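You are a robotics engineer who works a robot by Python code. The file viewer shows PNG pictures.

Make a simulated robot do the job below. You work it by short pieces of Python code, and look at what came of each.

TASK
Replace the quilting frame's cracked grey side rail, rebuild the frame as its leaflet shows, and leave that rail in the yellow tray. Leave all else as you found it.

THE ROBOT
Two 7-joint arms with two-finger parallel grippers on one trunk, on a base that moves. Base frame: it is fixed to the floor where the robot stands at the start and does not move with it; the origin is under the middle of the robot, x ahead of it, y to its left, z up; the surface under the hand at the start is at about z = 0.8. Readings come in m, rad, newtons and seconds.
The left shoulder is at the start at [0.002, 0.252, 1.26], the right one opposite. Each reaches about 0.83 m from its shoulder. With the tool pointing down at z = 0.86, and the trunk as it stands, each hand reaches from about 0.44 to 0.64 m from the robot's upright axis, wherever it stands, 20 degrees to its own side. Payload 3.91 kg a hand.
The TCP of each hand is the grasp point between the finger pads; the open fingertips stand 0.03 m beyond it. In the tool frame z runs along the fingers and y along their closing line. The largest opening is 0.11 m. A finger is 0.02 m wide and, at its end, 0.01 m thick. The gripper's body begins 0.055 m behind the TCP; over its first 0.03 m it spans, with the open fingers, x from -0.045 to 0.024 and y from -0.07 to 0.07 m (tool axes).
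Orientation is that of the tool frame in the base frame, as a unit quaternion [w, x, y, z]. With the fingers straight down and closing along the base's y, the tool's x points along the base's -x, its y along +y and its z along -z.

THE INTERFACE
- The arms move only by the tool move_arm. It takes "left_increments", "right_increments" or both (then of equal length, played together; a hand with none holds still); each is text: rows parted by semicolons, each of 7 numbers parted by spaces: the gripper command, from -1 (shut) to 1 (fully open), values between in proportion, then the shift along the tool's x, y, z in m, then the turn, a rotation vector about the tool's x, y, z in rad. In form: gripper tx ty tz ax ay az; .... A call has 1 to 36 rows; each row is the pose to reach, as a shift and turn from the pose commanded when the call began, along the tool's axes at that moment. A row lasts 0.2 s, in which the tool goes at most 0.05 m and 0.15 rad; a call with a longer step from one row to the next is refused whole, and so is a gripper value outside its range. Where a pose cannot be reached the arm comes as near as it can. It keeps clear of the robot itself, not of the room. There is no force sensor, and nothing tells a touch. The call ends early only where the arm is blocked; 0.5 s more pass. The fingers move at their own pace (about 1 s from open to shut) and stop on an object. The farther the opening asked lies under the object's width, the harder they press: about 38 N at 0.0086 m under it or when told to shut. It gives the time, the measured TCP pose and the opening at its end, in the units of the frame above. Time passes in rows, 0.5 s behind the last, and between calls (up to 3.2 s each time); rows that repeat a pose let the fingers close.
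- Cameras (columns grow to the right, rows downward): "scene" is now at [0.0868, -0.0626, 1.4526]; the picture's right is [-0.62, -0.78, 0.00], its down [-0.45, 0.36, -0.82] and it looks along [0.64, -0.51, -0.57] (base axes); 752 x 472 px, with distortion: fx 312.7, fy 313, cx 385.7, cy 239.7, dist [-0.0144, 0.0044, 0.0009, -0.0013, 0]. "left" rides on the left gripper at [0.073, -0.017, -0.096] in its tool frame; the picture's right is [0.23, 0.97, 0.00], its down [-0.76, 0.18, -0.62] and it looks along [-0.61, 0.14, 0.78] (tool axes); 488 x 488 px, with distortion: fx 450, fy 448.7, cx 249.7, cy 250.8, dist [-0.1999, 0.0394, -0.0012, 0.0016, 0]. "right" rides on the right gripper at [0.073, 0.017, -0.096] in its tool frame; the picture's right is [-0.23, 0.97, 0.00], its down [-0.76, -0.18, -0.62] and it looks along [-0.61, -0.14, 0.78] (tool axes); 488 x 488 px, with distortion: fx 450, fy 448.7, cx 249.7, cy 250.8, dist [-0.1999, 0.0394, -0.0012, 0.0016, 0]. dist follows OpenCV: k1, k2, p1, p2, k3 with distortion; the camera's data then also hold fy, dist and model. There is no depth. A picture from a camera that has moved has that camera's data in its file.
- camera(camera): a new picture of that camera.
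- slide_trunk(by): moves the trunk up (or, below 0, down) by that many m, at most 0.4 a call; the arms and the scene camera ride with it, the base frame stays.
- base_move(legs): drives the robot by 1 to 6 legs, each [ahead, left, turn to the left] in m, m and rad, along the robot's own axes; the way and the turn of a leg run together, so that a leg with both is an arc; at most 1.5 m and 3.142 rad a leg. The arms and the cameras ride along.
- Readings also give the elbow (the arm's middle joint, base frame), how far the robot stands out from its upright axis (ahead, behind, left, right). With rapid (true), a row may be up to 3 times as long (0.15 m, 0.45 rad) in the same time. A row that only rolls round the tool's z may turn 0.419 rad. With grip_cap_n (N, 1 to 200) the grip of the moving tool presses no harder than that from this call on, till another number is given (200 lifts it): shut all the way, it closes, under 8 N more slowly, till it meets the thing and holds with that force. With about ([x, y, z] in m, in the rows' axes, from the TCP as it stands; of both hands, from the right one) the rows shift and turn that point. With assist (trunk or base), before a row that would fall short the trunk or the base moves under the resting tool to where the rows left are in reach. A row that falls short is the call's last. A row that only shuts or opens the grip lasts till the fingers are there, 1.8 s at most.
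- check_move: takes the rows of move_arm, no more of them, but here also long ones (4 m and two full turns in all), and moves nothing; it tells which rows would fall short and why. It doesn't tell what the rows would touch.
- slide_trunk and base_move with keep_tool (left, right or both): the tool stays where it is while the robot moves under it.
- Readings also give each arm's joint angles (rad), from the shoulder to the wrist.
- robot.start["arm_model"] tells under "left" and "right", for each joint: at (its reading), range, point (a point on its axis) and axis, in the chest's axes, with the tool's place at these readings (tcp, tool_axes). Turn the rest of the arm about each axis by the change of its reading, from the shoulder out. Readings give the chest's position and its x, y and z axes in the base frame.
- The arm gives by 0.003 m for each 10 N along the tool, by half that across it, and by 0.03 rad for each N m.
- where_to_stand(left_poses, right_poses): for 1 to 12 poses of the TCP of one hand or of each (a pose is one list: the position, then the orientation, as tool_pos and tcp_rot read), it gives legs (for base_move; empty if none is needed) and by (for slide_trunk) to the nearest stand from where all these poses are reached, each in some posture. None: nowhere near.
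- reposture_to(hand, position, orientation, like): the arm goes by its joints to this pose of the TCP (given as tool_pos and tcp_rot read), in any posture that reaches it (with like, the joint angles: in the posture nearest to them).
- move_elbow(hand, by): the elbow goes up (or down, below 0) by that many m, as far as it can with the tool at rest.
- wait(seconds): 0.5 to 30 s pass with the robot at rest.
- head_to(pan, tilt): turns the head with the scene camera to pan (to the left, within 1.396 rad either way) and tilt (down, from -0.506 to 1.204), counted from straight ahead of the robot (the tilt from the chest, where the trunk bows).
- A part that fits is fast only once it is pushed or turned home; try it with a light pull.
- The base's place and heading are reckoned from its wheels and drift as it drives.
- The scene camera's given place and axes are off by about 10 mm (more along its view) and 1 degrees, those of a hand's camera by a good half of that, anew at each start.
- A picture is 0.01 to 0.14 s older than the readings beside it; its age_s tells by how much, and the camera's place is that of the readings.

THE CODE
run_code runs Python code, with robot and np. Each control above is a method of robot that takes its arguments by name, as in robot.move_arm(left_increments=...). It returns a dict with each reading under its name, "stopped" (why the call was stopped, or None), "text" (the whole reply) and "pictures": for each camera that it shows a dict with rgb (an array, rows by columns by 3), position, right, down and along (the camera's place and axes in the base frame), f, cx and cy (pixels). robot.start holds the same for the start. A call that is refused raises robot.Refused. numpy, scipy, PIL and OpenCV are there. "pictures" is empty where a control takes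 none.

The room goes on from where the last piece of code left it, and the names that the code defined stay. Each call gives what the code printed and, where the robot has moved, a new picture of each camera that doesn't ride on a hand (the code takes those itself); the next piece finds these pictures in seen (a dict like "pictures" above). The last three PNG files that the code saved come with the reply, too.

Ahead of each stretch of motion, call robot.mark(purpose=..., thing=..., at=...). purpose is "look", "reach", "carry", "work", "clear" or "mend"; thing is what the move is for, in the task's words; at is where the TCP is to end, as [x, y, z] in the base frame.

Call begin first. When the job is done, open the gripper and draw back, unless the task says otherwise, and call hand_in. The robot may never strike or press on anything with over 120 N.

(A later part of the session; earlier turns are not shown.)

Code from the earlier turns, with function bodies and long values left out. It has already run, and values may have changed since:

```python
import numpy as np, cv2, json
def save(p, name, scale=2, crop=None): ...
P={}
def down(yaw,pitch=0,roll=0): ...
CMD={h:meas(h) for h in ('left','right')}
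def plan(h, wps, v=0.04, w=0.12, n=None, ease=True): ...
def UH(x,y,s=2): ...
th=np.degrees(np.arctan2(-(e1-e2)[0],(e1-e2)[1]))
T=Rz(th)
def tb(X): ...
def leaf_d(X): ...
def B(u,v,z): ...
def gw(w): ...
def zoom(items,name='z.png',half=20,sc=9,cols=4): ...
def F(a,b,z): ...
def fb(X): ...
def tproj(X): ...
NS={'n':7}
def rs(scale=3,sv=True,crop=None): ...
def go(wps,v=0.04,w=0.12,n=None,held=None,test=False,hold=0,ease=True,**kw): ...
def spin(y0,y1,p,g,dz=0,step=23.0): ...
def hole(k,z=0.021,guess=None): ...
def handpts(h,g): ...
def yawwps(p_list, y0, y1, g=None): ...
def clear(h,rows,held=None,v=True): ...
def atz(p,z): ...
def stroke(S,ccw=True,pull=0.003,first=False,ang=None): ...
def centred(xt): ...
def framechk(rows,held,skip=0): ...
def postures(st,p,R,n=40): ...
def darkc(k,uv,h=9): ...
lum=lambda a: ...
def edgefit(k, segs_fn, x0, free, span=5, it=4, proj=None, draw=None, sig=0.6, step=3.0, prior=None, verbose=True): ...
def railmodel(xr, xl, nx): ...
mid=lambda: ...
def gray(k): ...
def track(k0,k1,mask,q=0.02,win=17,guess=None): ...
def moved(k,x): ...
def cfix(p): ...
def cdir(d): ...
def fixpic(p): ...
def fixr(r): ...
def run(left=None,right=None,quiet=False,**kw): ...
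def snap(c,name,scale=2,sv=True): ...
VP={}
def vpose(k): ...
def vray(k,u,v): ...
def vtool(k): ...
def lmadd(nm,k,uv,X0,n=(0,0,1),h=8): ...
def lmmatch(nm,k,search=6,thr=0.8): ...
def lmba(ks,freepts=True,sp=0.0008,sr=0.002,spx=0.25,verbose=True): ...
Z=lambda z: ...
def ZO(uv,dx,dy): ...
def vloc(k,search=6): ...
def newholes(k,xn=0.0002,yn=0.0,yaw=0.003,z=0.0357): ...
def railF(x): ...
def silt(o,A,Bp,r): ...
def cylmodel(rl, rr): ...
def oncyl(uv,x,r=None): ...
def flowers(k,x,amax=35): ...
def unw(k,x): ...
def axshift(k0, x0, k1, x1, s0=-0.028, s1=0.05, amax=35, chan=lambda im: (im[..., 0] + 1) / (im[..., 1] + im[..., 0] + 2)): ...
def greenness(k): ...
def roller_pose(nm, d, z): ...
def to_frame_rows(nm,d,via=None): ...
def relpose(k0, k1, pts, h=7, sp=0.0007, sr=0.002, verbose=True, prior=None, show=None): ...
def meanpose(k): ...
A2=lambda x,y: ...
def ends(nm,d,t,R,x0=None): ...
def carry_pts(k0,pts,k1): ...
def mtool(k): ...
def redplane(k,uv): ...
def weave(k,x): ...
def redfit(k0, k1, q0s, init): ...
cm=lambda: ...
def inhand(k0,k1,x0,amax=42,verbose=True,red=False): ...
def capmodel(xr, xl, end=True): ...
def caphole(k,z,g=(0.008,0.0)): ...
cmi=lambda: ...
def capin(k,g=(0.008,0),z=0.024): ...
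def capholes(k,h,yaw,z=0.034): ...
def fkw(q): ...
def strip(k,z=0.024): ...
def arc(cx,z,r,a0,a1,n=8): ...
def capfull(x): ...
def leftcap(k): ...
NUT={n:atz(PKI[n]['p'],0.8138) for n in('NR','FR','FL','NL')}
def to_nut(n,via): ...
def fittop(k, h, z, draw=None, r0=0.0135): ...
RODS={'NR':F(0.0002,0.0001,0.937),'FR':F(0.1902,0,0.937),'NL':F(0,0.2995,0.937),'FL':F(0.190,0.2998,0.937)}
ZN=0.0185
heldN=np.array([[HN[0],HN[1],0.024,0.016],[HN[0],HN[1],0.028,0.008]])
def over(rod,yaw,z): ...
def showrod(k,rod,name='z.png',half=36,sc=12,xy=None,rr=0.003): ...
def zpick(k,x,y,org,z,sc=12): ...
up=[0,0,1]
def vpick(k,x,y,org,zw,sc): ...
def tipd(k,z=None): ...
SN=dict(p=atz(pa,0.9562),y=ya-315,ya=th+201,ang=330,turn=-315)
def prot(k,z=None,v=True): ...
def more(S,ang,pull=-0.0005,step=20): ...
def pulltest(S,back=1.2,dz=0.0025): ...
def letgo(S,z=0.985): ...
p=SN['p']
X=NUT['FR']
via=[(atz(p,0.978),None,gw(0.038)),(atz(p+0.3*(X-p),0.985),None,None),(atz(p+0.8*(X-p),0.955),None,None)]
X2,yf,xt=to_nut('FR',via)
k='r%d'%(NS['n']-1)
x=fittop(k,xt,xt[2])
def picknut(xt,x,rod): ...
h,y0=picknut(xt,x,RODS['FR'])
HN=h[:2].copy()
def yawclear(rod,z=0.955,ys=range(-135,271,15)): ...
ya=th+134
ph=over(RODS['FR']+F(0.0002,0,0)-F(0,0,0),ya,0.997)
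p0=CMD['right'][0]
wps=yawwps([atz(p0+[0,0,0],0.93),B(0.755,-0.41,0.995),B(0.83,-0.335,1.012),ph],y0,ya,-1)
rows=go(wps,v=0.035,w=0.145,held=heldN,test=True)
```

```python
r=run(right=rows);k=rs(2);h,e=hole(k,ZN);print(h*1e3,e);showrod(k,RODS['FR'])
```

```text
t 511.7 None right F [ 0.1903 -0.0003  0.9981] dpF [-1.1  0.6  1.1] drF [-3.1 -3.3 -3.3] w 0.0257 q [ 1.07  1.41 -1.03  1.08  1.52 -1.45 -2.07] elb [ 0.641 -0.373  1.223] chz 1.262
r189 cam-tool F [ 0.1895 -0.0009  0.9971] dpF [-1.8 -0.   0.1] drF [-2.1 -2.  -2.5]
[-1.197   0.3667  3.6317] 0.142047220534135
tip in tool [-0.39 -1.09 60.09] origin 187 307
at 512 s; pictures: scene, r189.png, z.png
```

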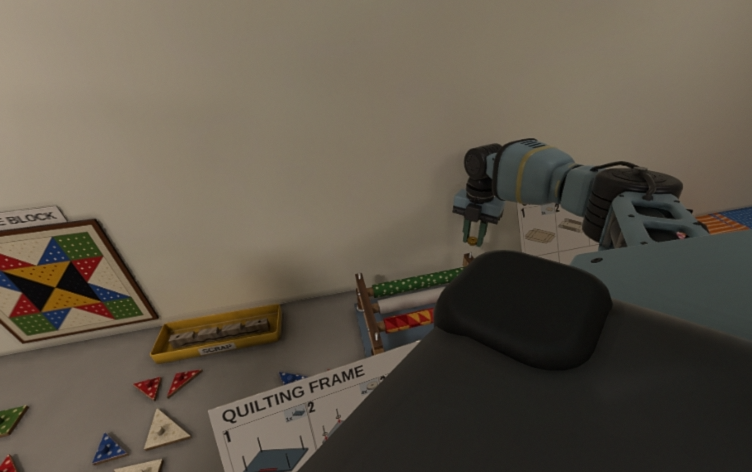

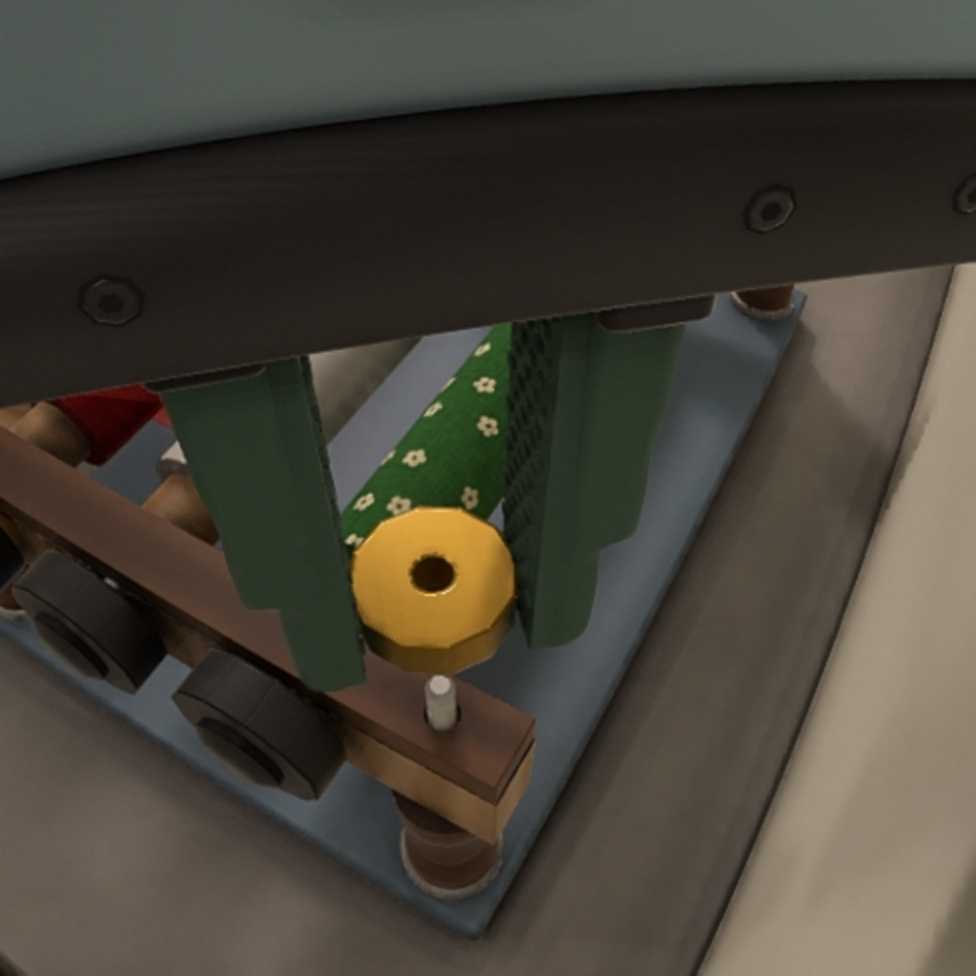

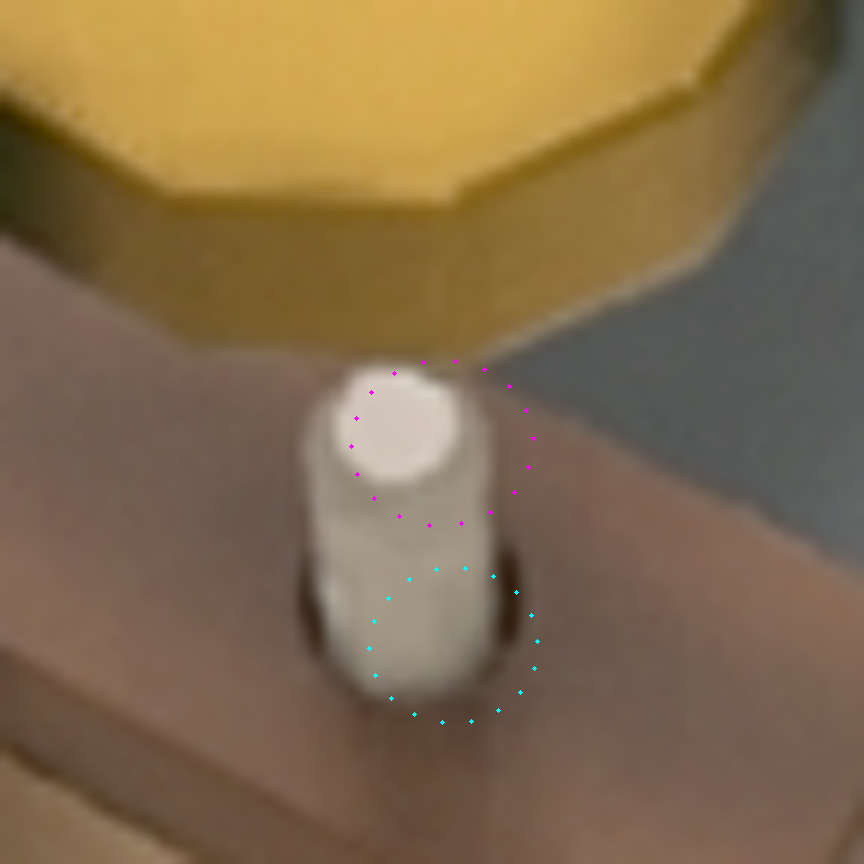

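```python
tt=zpick(k,396,424,(187,307),0.0608);print(tt*1e3,HN*1e3);kref=k
R=CMD['right'][1];p1=atz(CMD['right'][0]+R@np.array([tt[0]-HN[0],tt[1]-HN[1],0]),0.975);print(fb(p1))
r=go([(p1,R,-1)],v=0.012,held=heldN);k=rs(sv=False)
VP[kref]=meanpose(kref)
ptsF=[(UH(532,722),[0,0,0.92],up),(UH(497,797),[0,0,0.92],up),(UH(478,936),[0,0,0.806],up),(UH(415,457),[0,0,0.912],up),(UH(486,425),[0,0,0.912],up),(UH(364,501),[0,0,0.91],up),(UH(318,797),[0,0,0.90],up),(UH(135,690),[0,0,0.90],up),(UH(760,820),[0,0,0.80],up),(UH(850,600),[0,0,0.80],up),(UH(200,575),[0,0,0.92],up),(UH(420,752),[0,0,0.92],up),(UH(250,800),[0,0,0.806],up),(UH(680,570),[0,0,0.806],up)]
t1,R1=relpose(kref,k,ptsF,prior=meanpose(k))
tipw=vpick(kref,396,424,(187,307),0.9365,12);print('tip',fb(tipw)*1e3,'in tool now',R1.T@(tipw-t1)*1e3)
showrod(k,RODS['FR'],xy=HN,half=40,sc=11)
```

```text
[-1.7221  0.2263 60.8   ] [-1.2621  0.1148]
[ 0.1909 -0.0006  0.975 ]
clear hand 0.046@2 arm 0.101@2 held 0.115@0 wall 0.012 ikerr 0.0000 n=3 q [ 1.04  1.38 -1.05  1.04  1.53 -1.4  -2.09] elb [ 0.642 -0.366  1.217]
t 512.5 None right F [0.1904 0.0004 0.9744] dpF [-0.5  1.  -0.6] drF [-3.  -3.3 -5. ] w 0.0257 q [ 1.03  1.39 -1.04  1.05  1.53 -1.4  -2.07] elb [ 0.645 -0.37   1.216] chz 1.262
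r190 cam-tool F [ 0.1899 -0.0002  0.9759] dpF [-1.   0.4  0.9] drF [-3.2 -1.3 -4.6]
r190 n 14 / 14 tool F [189.82   0.57 975.23] rot [ -7.2  -1.5 738.3] corr [-0.4  0.9  0.3 -3.3 -0.9 -1. ] sd [0.2 0.3 0.2 1.3 1.  0.8] res [0.22 0.14 0.16 0.08 0.08 0.19 0.12 0.11 0.08 0.07 0.26 0.43 0.11 0.11] fit [1.4 1.  1.1 2.3 1.1 2.3 1.4 4.8 1.2 0.3 4.2 1.7 1.  1.2]
tip [188.6671   0.4898 936.5   ] in tool now [-0.9933  0.8661 38.727 ]
tip in tool [-1.26  0.11 38.94] origin 178 276
at 513 s; pictures: scene, z.png
```

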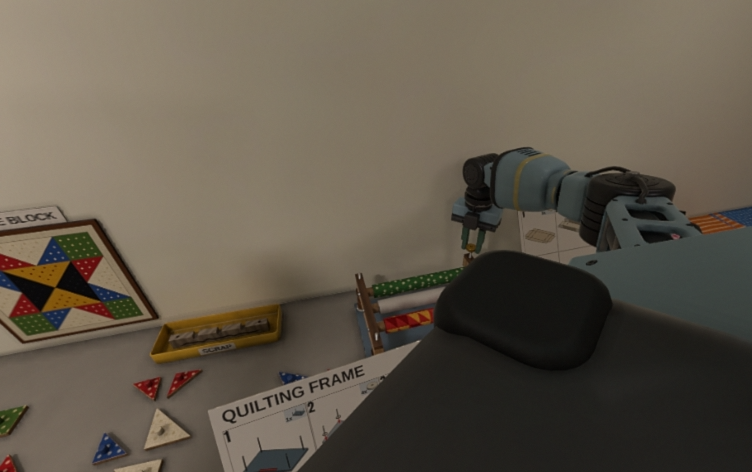

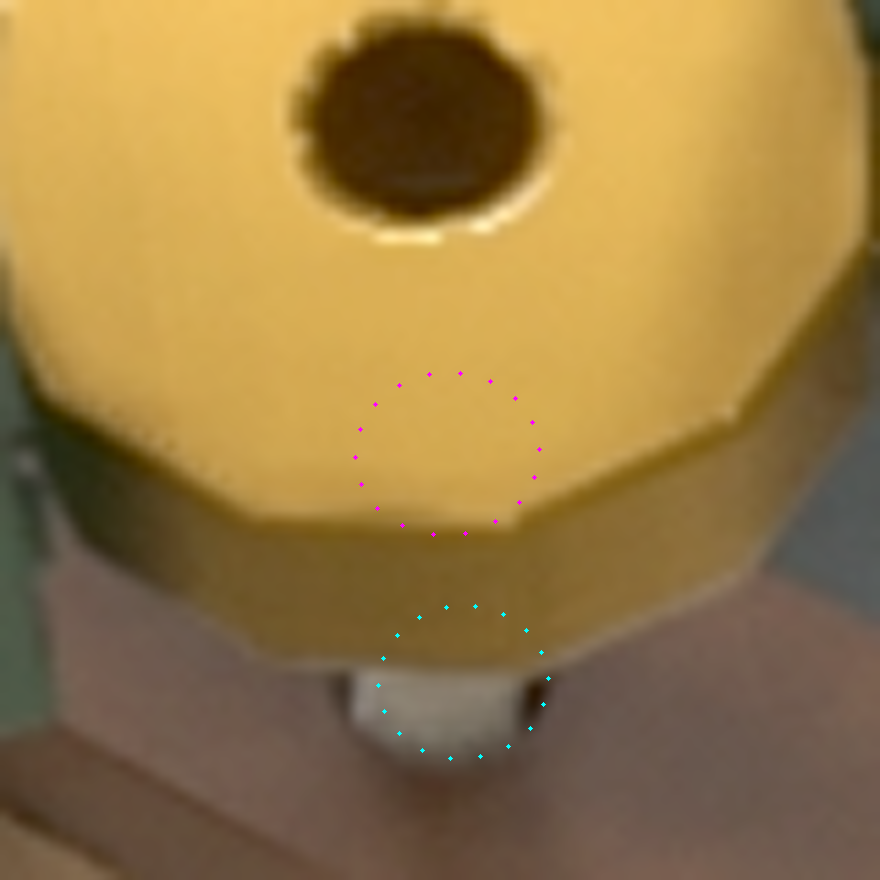

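```python
x=fittop(k,h,ZN);HN=x[:2].copy()
R=CMD['right'][1];p1=CMD['right'][0]+R@np.array([-0.001-HN[0],0.0009-HN[1],0]);print(fb(p1))
r=run(right=[(atz(p1,z),R,-1) for z in (0.973,0.9705,0.9675,0.964,0.959,0.9555)]);k=rs(sv=False);prot(k)
showrod(k,RODS['FR'],xy=HN,half=55,sc=8)
```

```text
top fit [-1.35  0.2  13.04] vertex phase 1.3 dphi -13.7 med 0.088 [np.float64(0.61), np.float64(0.61), np.float64(0.61), np.float64(0.61), np.float64(0.62), np.float64(0.62)]
[ 0.1907 -0.0013  0.975 ]
t 514.1 None right F [ 0.1897 -0.0009  0.9574] dpF [-0.9  0.4  1.9] drF [-3.  -3.3 -5. ] w 0.0248 q [ 1.    1.37 -1.05  1.03  1.54 -1.36 -2.09] elb [ 0.645 -0.365  1.21 ] chz 1.2621
r191 cam-tool F [ 0.1897 -0.0017  0.9593] dpF [-1.  -0.4  3.8] drF [-2.9 -0.4 -4.3]
r191 poly [-0.83  0.17 13.04] ph 6.3 holefar [-0.97  0.3 ] tip [0.73 0.28] off poly 1.56 hole 1.70 0.025
tip in tool [-1.35  0.2  22.29] origin 161 237
at 514 s; pictures: scene, z.png
```

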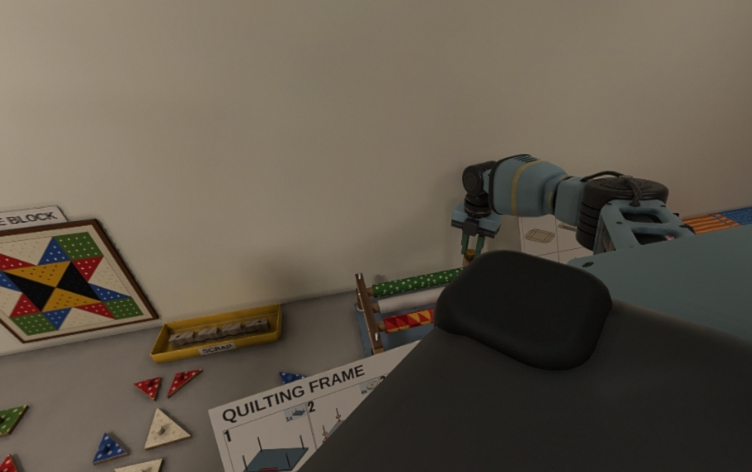

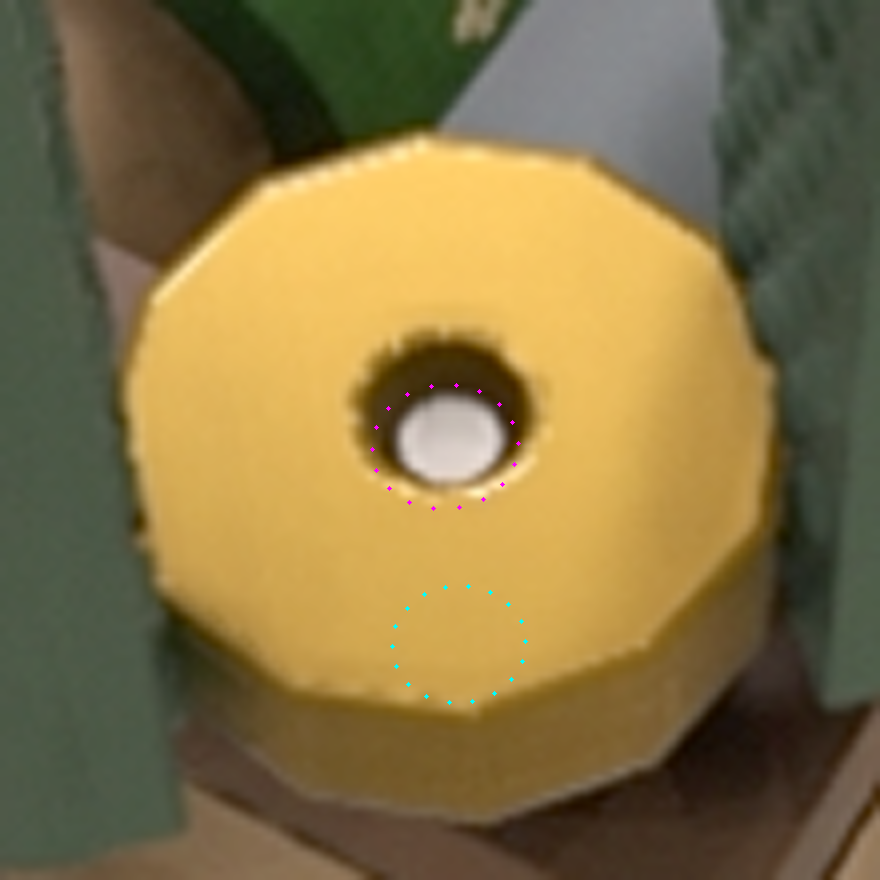

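```python
pa=CMD['right'][0].copy()
robot.mark(purpose="work", thing="brass thumb nut", at=atz(pa,0.9535).tolist())
rows=[(pa,down(ya-6),-1)]+spin(ya-6,ya-240,pa,-1,dz=-0.0006,step=23.5)
c=clear('right',rows);assert c[:,:4].min()>0.004
r=run(right=rows);k=rs(sv=False);x,t_,hf=prot(k)
SF=dict(p=atz(pa,0.9565),y=ya-240,ya=ya,ang=240,turn=-240)
offs=[(t_[0]-x[0])*1e3]
if offs[0]<1.35:
    for i in range(2):
        k,d,dr,r=stroke(SF,ccw=False,pull=-0.0008);x,t_,hf=prot(k);offs.append((t_[0]-x[0])*1e3)
        if r['stopped'] or abs(dr)>0.015 or offs[-2]-offs[-1]<0.25 or np.abs(d).max()>3.5: break
print(offs);showrod(k,RODS['FR'],xy=HN,half=55,sc=8)
```

```text
clear hand 0.025@1 arm 0.089@11 held 9.000@0 wall 0.015 ikerr 0.0000 n=12 q [ 0.99  1.36 -1.04  1.01  1.54 -1.36  2.09] elb [ 0.644 -0.361  1.209]
t 516.9 None right F [ 0.191  -0.0003  0.9575] dpF [0.3 1.  2.6] drF [ 2.8 -2.9  3.9] w 0.0248 q [ 1.01  1.37 -1.06  1.03  1.55 -1.36  2.1 ] elb [ 0.644 -0.367  1.213] chz 1.262
r192 cam-tool F [0.1897 0.0005 0.9572] dpF [-1.   1.8  2.3] drF [ 1.2 -2.5  3.8]
r192 poly [-0.65  0.02 12.93] ph 6.7 holefar [-0.72  0.05] tip [0.34 0.27] off poly 0.99 hole 1.05 0.025
r193 t 523.5 turns -1.33 off from no-load [-1.6  0.9  0.3] dyaw 0.8 w 0.0266 j7 2.103 elb [ 0.644 -0.367  1.213] None
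r193 poly [-0.33 -0.21 13.25] ph 6.9 holefar [-0.88 -0.31] tip [-0.02  0.12] off poly 0.31 hole 0.86 0.027
r194 t 530.3 turns -2.00 off from no-load [-1.7  1.9  0. ] dyaw 1.4 w 0.0266 j7 2.096 elb [ 0.648 -0.36   1.212] None
r194 poly [-0.9  -0.25 13.31] ph 7.5 holefar [-1.51 -0.35] tip [-1.03 -0.01] off poly -0.13 hole 0.47 0.029
[np.float64(0.9856810452905849), np.float64(0.3095578226254604), np.float64(-0.13190682182524252)]
tip in tool [-1.35  0.2  18.17] origin 160 230
at 530 s; pictures: scene, z.png
```

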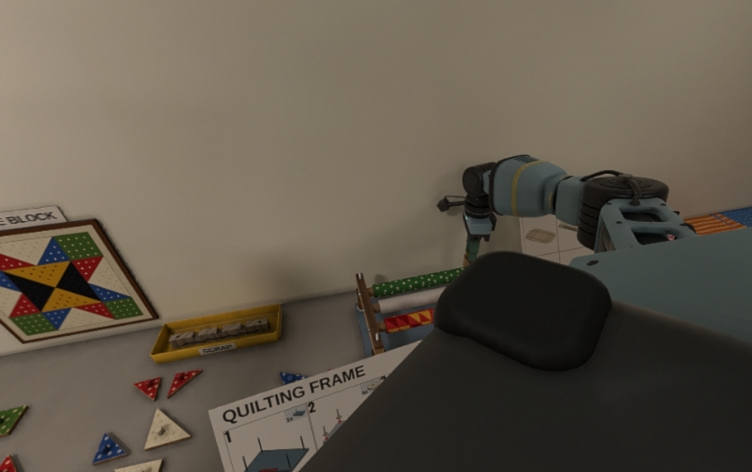

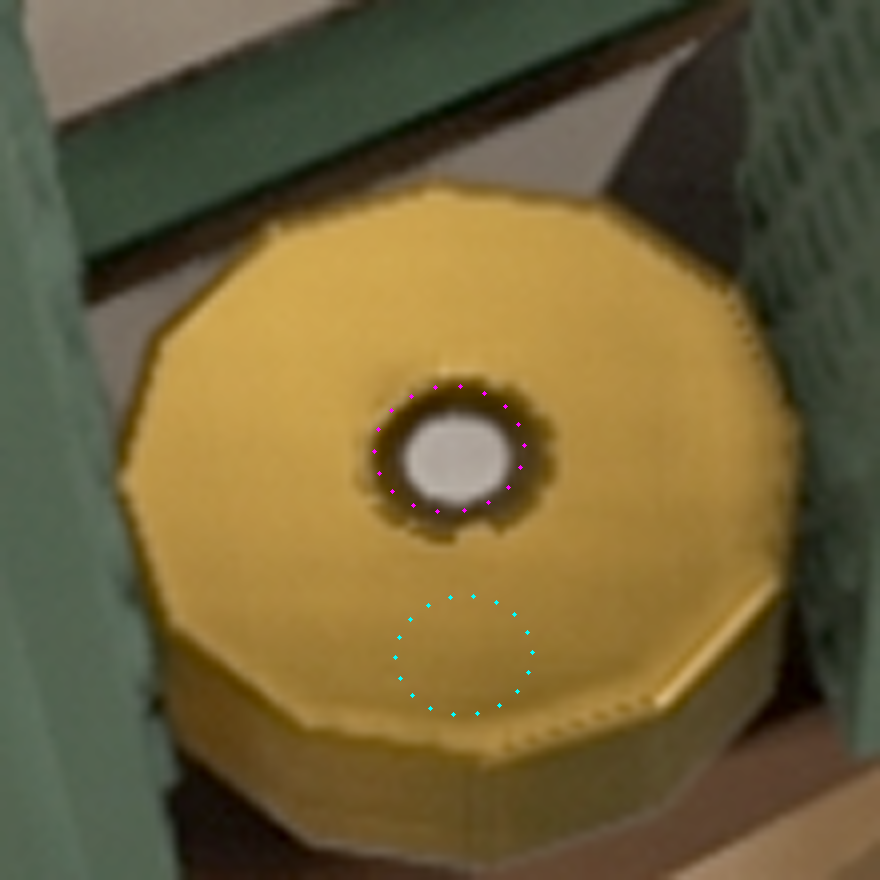

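```python
SF['p']=SF['p']+T@np.array([-0.0002,0.0005,0])
for i in range(2):
    k,d,dr,r=stroke(SF,ccw=False,pull=-0.0005);x,t_,hf=prot(k);offs.append((t_[0]-x[0])*1e3)
    if r['stopped'] or abs(dr)>0.015 or offs[-2]-offs[-1]<0.25 or np.abs(d).max()>3.5: break
print(offs);showrod(k,RODS['FR'],xy=HN,half=55,sc=8)
```

```text
r195 t 537.1 turns -2.67 off from no-load [-1.8  0.3  0.5] dyaw 1.2 w 0.0249 j7 2.098 elb [ 0.647 -0.361  1.216] None
r195 poly [-0.53 -0.06 13.03] ph 7.2 holefar [-0.65 -0.1 ] tip [-0.83 -0.04] off poly -0.29 hole -0.18 0.03
[np.float64(0.9856810452905849), np.float64(0.3095578226254604), np.float64(-0.13190682182524252), np.float64(-0.29100678319341716)]
tip in tool [-1.35  0.2  18.25] origin 160 230
at 537 s; pictures: scene, z.png
```

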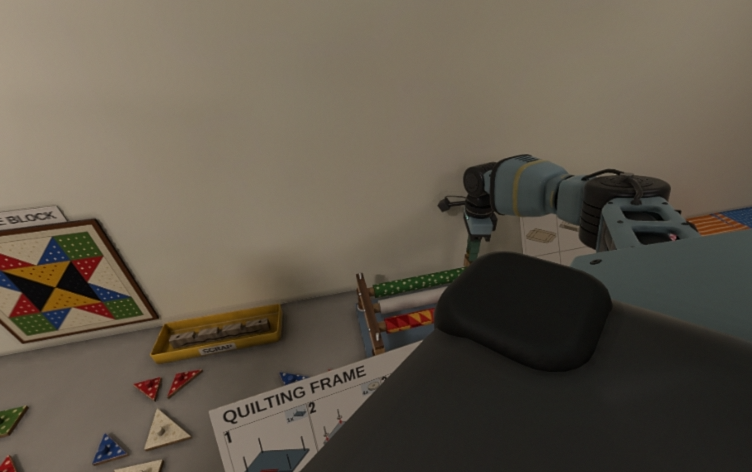

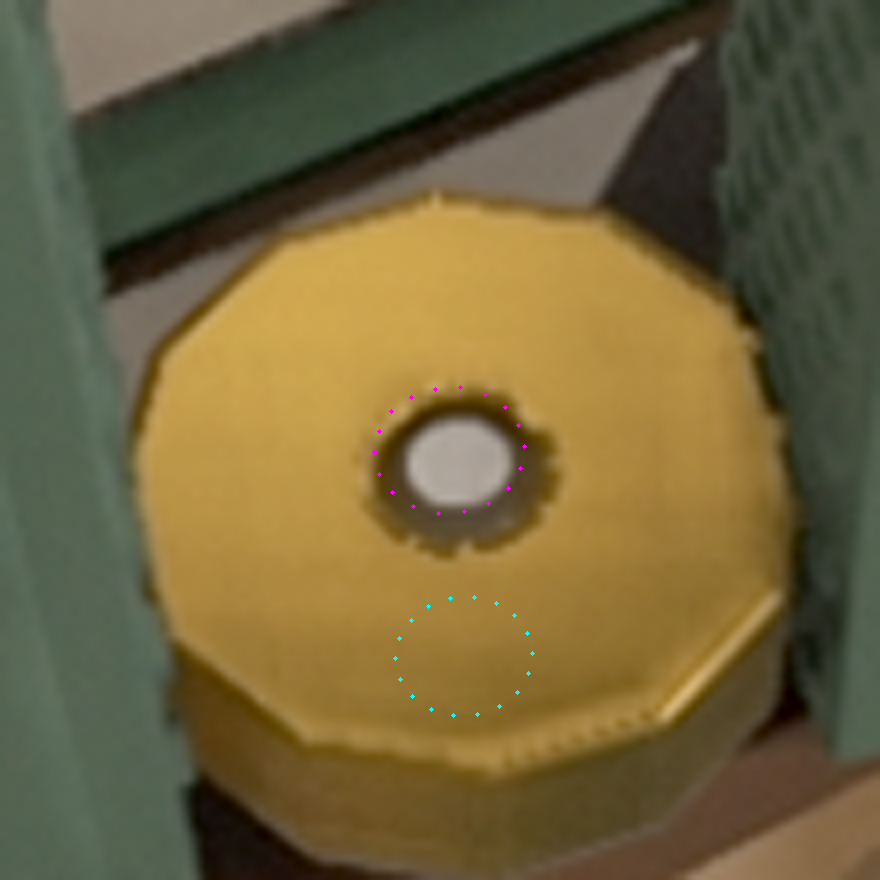

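```python
k,d,dr,r=stroke(SF,ccw=False,pull=-0.0005);x,t_,hf=prot(k)
zoom([(k_,tproj([0,0,0.019])[0]) for k_ in ['r29','r192','r193','r194','r195',k,'r183','r185']],'z.png',20,7,4)
```

```text
r196 t 543.7 turns -3.33 off from no-load [-1.6  0.1 -0.1] dyaw -3.5 w 0.0268 j7 2.101 elb [ 0.645 -0.362  1.209] None
r196 poly [-0.39 -0.25 13.29] ph 7.6 holefar [-0.89 -0.29] tip [-1.34 -0.11] off poly -0.96 hole -0.45 0.033
at 544 s; pictures: scene, z.png
```

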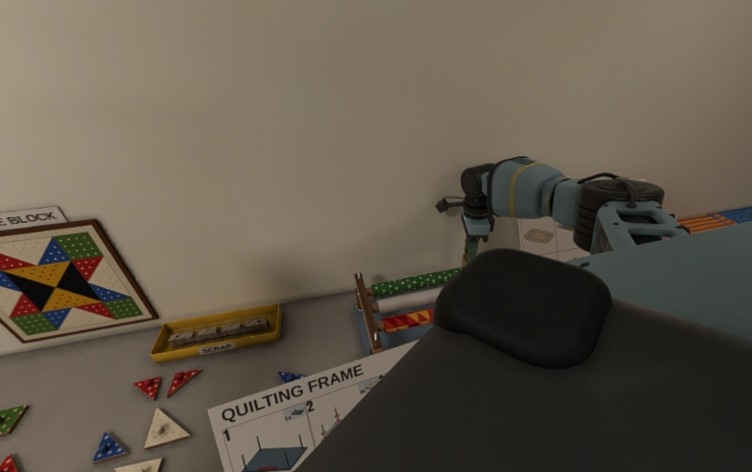

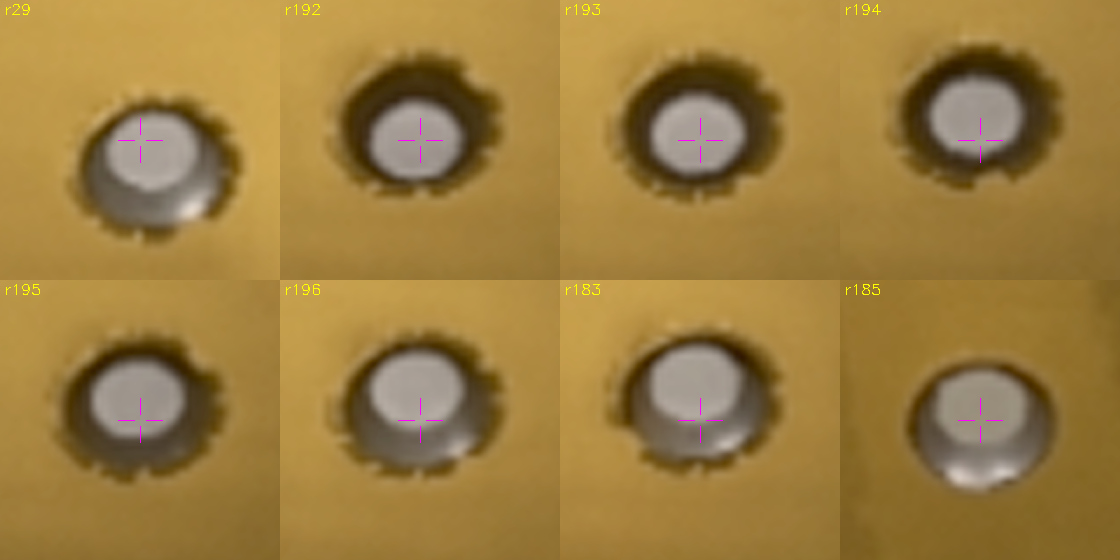

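```python
SF['ya']=SF['y']+180
k,d,dr,r=stroke(SF,ccw=False,pull=-0.0005,ang=100);prot(k)
for i in range(4):
    if r['stopped'] or dr>0.012: break
    k,d,dr,r=more(SF,19,step=14);prot(k)
showrod(k,RODS['FR'],xy=HN,half=55,sc=8)
```

```text
r197 t 548.6 turns -3.61 off from no-load [-0.9 -0.  -0.2] dyaw 5.1 w 0.0252 j7 0.7 elb [ 0.643 -0.364  1.215] None
r197 poly [-0.02 -0.07 13.54] ph 23.8 holefar [-0.39 -0.03] tip [-1.14 -0.16] off poly -1.12 hole -0.75 0.057
r198 t 549.5 turns -3.66 off [-1.   0.1 -0.2] dyaw 15.9 w 0.0252 j7 1.019 None
r198 poly [-0.58  0.02 13.72] ph 20.9 holefar [-0.7   0.03] tip [-1.45 -0.13] off poly -0.87 hole -0.75 0.064
tip in tool [-1.35  0.2  15.4 ] origin 160 225
at 549 s; pictures: scene, z.png
```

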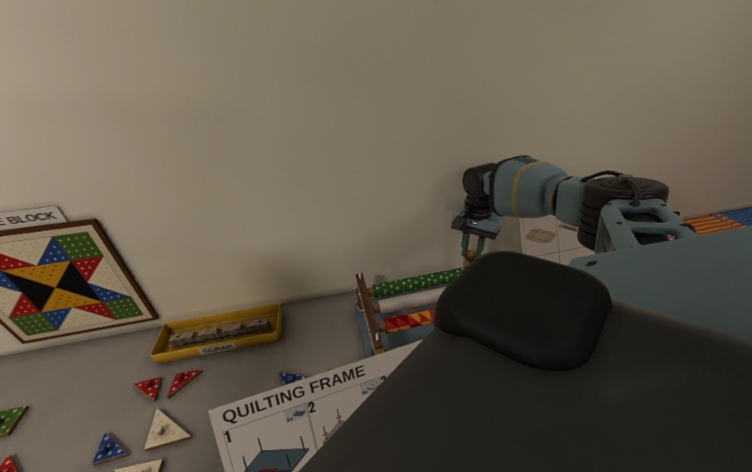

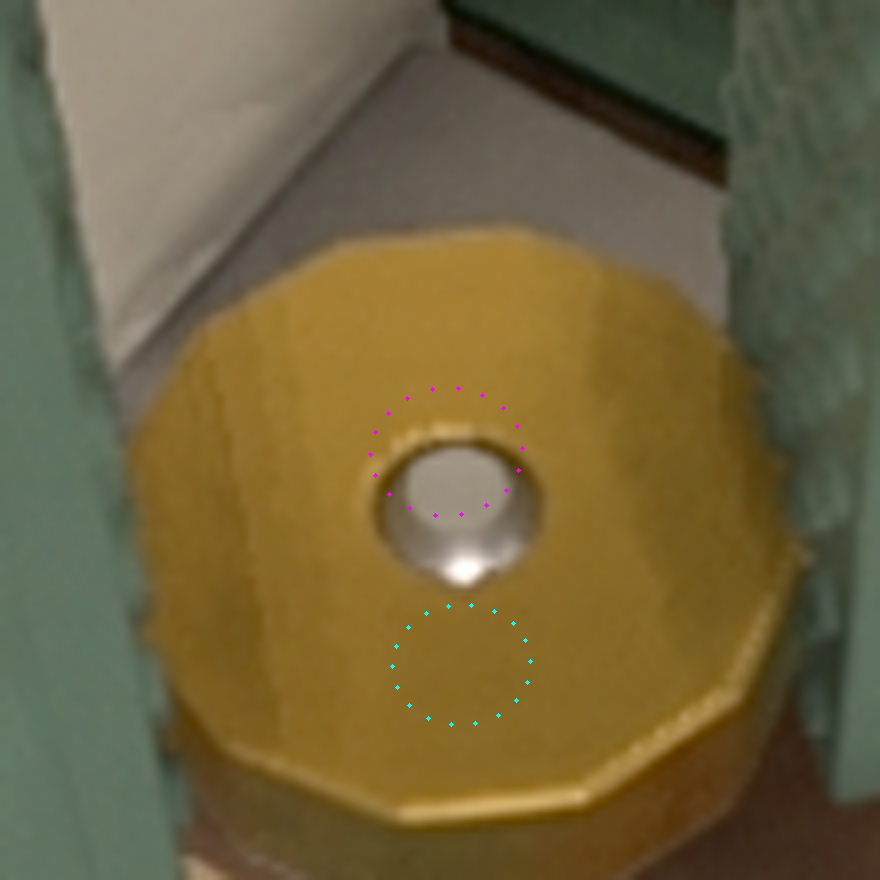

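```python
k,d,dr,r=more(SF,8,step=14);prot(k)
k=pulltest(SF);save(np.rot90(P[k]['rgb'],2),'a.png',2)
```

```text
r199 t 550.2 turns -3.69 off [-1.3  0.7  0.1] dyaw 21.3 w 0.0251 j7 1.157 None
r199 poly [-0.87 -0.   13.71] ph 19.3 holefar [-0.99 -0.  ] tip [-1.74 -0.16] off poly -0.87 hole -0.75 0.049
r200 cam-tool F [0.1893 0.0002 0.9528] dpF [-1.2  1.  -3.2] drF [-1.8  1.  -0.1]
commanded +2.5 mm, rose 0.1 mm w 0.0251
r200 poly [-0.9  -0.02 13.71] ph 19.2 holefar [-1.04 -0.02] tip [-1.79 -0.16] off poly -0.89 hole -0.75 0.043
at 551 s; pictures: scene, a.png
```

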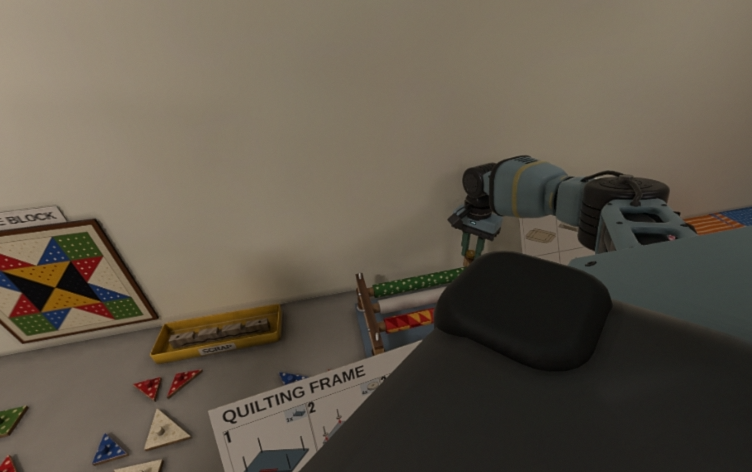

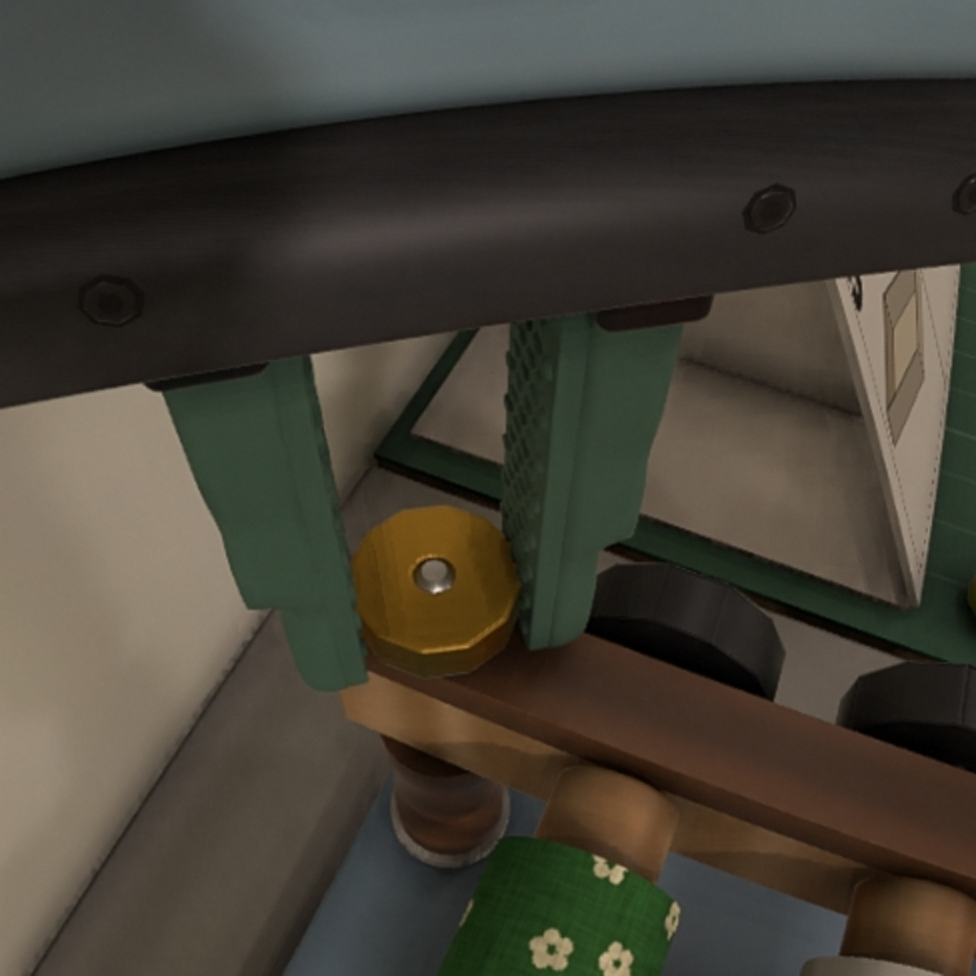

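```python
p=SF['p'];rows=letgo(SF);r=run(right=rows,quiet=True)
X=NUT['FL'];y1=SF['y']+1.2
via=[(atz(p,0.98),None,gw(0.038)),(B(0.90,-0.325,0.995),down(y1+10),None),(B(0.80,-0.385,0.99),down(y1+38),None),(B(0.765,-0.445,0.955),down(th),None)]
rows=plan('right',via+[(atz(X,0.91),down(th),gw(0.038)),(atz(X,0.868),None,None)],0.035,0.14);d=framechk(rows,np.array([[0,0,0,0.001]]));c=clear('right',rows);print(c[:,0].round(3))
assert d[1:].min()>0.006 and c[:,:4].min()>0.01
X2,yf,xt=to_nut('FL',via);k='r%d'%(NS['n']-1);x=fittop(k,xt,xt[2]);save(np.rot90(P[k]['rgb'],2),'a.png',2)
```

```text
frame [0.002 0.019 0.025 0.024 0.022 0.021 0.019 0.034 0.054 0.06  0.048 0.046]
clear hand 0.066@11 arm 0.099@0 held 9.000@0 wall 0.019 ikerr 0.0000 n=12 q [ 1.01  1.8  -1.81  1.43  1.98 -0.71  0.04] elb [ 0.551 -0.443  1.283]
[0.079 0.081 0.085 0.085 0.087 0.095 0.098 0.1   0.1   0.088 0.073 0.066]
clear hand 0.066@11 arm 0.099@0 held 9.000@0 wall 0.019 ikerr 0.0000 n=12 q [ 1.01  1.8  -1.81  1.43  1.98 -0.71  0.04] elb [ 0.551 -0.443  1.283]
t 554.1 None right F [ 0.0046 -0.1387  0.8669] dpF [-1.2 -0.3 -1.1] drF [ 4.2 -1.5 -1. ] w 0.0382 q [ 0.96  1.8  -1.78  1.43  2.   -0.69  0.03] elb [ 0.554 -0.442  1.285] chz 1.2614
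r201 cam-tool F [ 0.0055 -0.1384  0.8666] dpF [-0.4 -0.  -1.4] drF [ 4.2 -2.  -1.6]
r201 sil [-1.8 -0. ] hole [-1.  -0.1  3.3] z 0.0528 dphi 7.7 e 0.55 0.044 tb [ 0.7621 -0.4616  0.8138]
top fit [-1.06 -0.13 13.63] vertex phase 22.3 dphi 7.3 med 0.030 [np.float64(0.14), np.float64(0.14), np.float64(0.14), np.float64(0.14), np.float64(0.14), np.float64(0.14)]
at 554 s; pictures: scene, a.png
```

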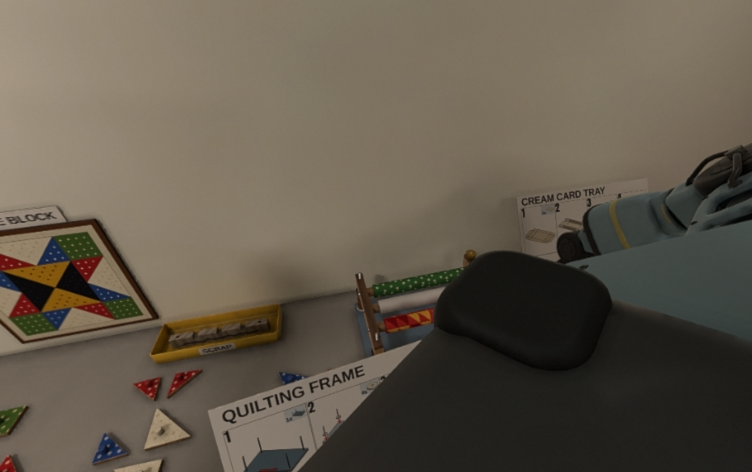

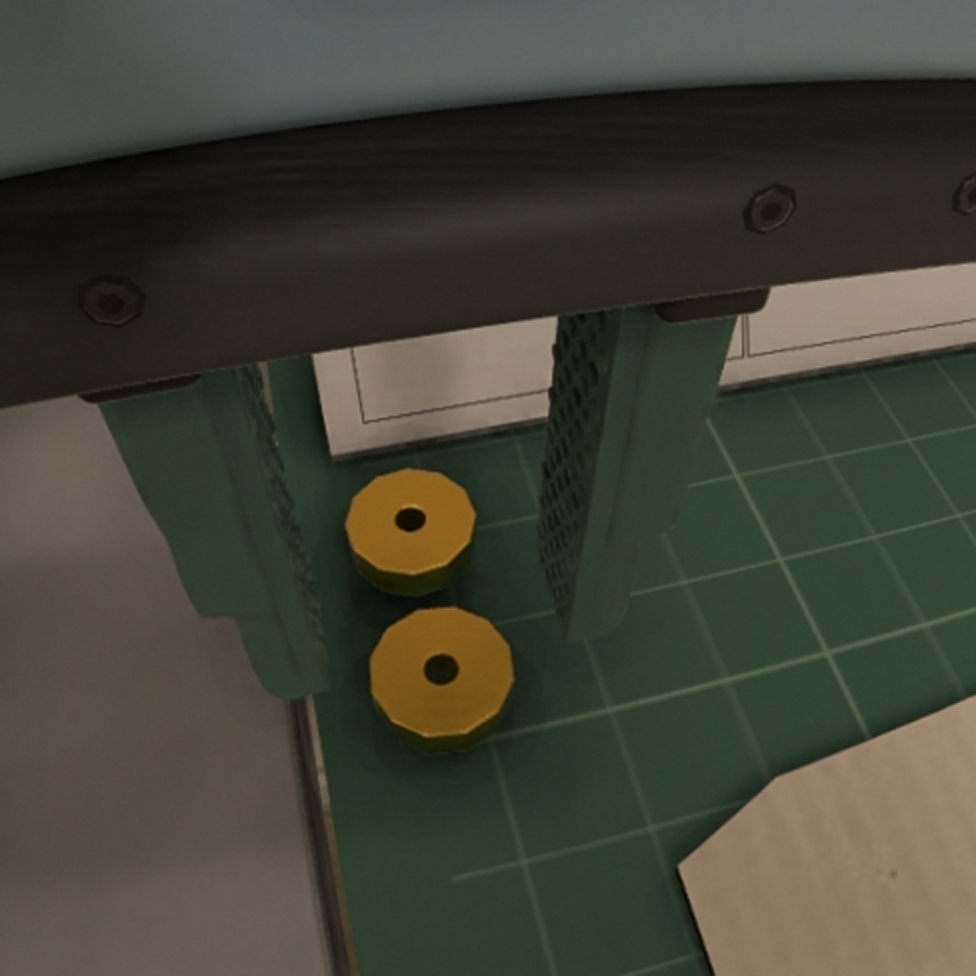

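```python
h,y0=picknut(xt,x,RODS['FL']);HN=h[:2].copy()
yawclear(RODS['FL'],ys=[-120,-110,-105,-100,-90,0,90,120,130,135,140,150]);print(tb(RODS['FL']),tb(RODS['NL']))
ya=th+135
ph=over(RODS['FL']+F(0.0005,-0.0005,0)-F(0,0,0),ya,0.997);p0=CMD['right'][0]
wps=yawwps([atz(p0+[0,0,0],0.93),B(0.785,-0.40,1.0),B(0.84,-0.28,1.02),B(0.90,-0.10,1.015),ph],y0,ya,-1)
rows=go(wps,v=0.035,w=0.145,held=heldN,test=True);framechk(rows,heldN)
```

```text
clear hand 0.055@3 arm 0.092@3 held 9.000@0 wall 0.206 ikerr 0.0000 n=4 q [ 0.95  1.71 -1.86  1.34  2.08 -0.62 -0.02] elb [ 0.571 -0.432  1.264]
t 557.5 None right F [ 0.0048 -0.1397  0.8616] dpF [-1.2 -1.1  0.8] drF [ 4.2 -1.5  3.3] w 0.0265 q [ 0.95  1.78 -1.79  1.42  2.02 -0.68  0.01] elb [ 0.557 -0.441  1.281] chz 1.2607
r202 cam-tool F [ 0.0054 -0.1387  0.861 ] dpF [-0.7 -0.1  0.2] drF [ 2.3 -1.3  4.3]
[-1.2068  0.0893  3.2855] 0.057707905101768014
top fit [-1.18  0.08 13.59] vertex phase 22.9 dphi 7.9 med 0.054 [np.float64(0.38), np.float64(0.38), np.float64(0.38), np.float64(0.38), np.float64(0.38), np.float64(0.38)]
-120 wall 0.007 leaf 0.264 | -110 wall 0.018 leaf 0.261 | -105 wall 0.023 leaf 0.261 | -100 wall 0.023 leaf 0.261 | -90 wall 0.025 leaf 0.261 | 0 wall 0.033 leaf 0.222 | 90 wall 0.025 leaf 0.261 | 120 wall 0.025 leaf 0.261 | 130 wall 0.025 leaf 0.263 | 135 wall 0.019 leaf 0.264 | 140 wall 0.013 leaf 0.266 | 150 wall 0.003 leaf 0.271 | 
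[ 0.935  -0.0192  0.937 ] [ 0.7451 -0.024   0.937 ]
clear hand 0.071@0 arm 0.061@17 held 0.065@0 wall 0.017 ikerr 0.0000 n=18 q [ 1.32  0.92 -1.14  1.18  1.31 -1.6  -1.52] elb [ 0.709 -0.229  1.187]
every row is in reach
frame [0.047 0.06  0.074 0.055 0.045 0.034 0.033 0.038 0.043 0.044 0.043 0.042 0.041 0.04  0.038 0.031 0.025 0.021]
at 557 s; pictures: scene, r202.png
```

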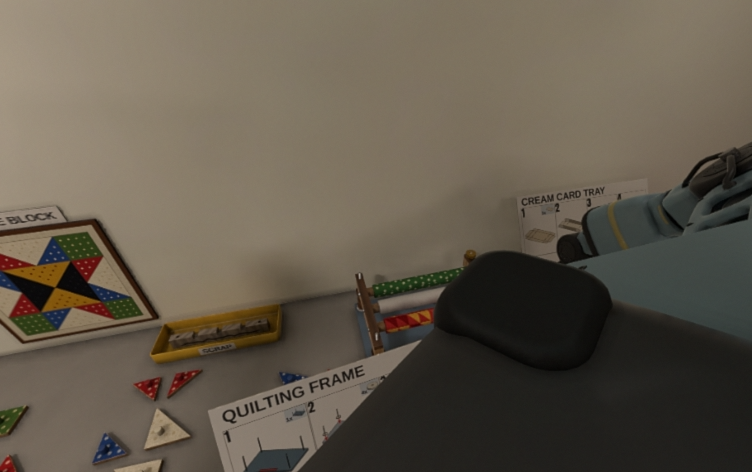

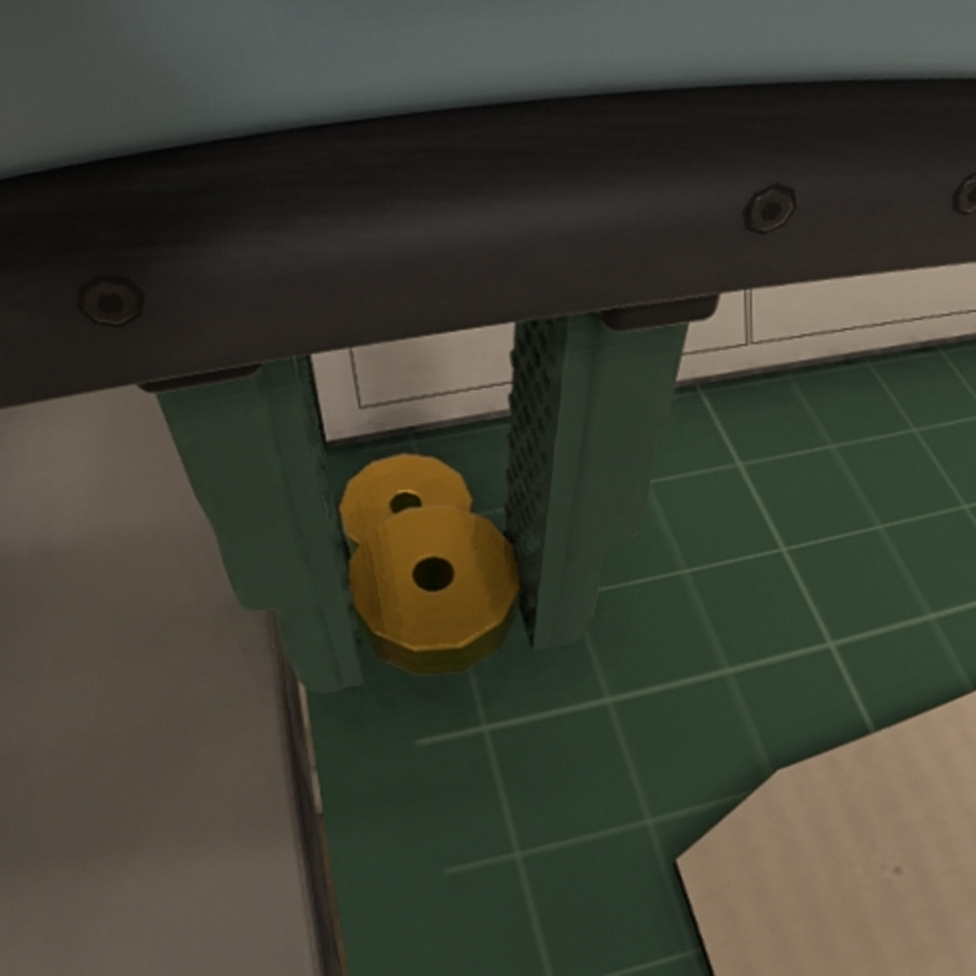

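```python
r=run(right=rows);k=rs(2);h,e=hole(k,ZN);x=fittop(k,h,ZN);print(h*1e3,e);showrod(k,RODS['FL']);c=clear('right',[rows[-1]])
```

```text
t 561.5 None right F [0.1887 0.2994 0.9962] dpF [-2.7  0.9 -0.8] drF [-3.8  1.1 -3.6] w 0.0265 q [ 1.29  0.91 -1.11  1.18  1.3  -1.61 -1.52] elb [ 0.706 -0.227  1.186] chz 1.2629
r203 cam-tool F [0.1885 0.2985 0.9958] dpF [-2.9  0.1 -1.2] drF [-5.7  3.1 -1.8]
top fit [-1.34  0.15 12.99] vertex phase 22.6 dphi 7.6 med 0.046 [np.float64(0.39), np.float64(0.39), np.float64(0.39), np.float64(0.39), np.float64(0.39), np.float64(0.39)]
[-1.2652  0.3462  3.7306] 0.17038576836084762
tip in tool [ 0.01 -2.31 58.74] origin 190 306
clear hand 0.264@0 arm 0.060@0 held 9.000@0 wall 0.017 ikerr 0.0000 n=1 q [ 1.29  0.91 -1.11  1.17  1.29 -1.6  -1.53] elb [ 0.707 -0.227  1.185]
at 561 s; pictures: scene, r203.png, z.png
```

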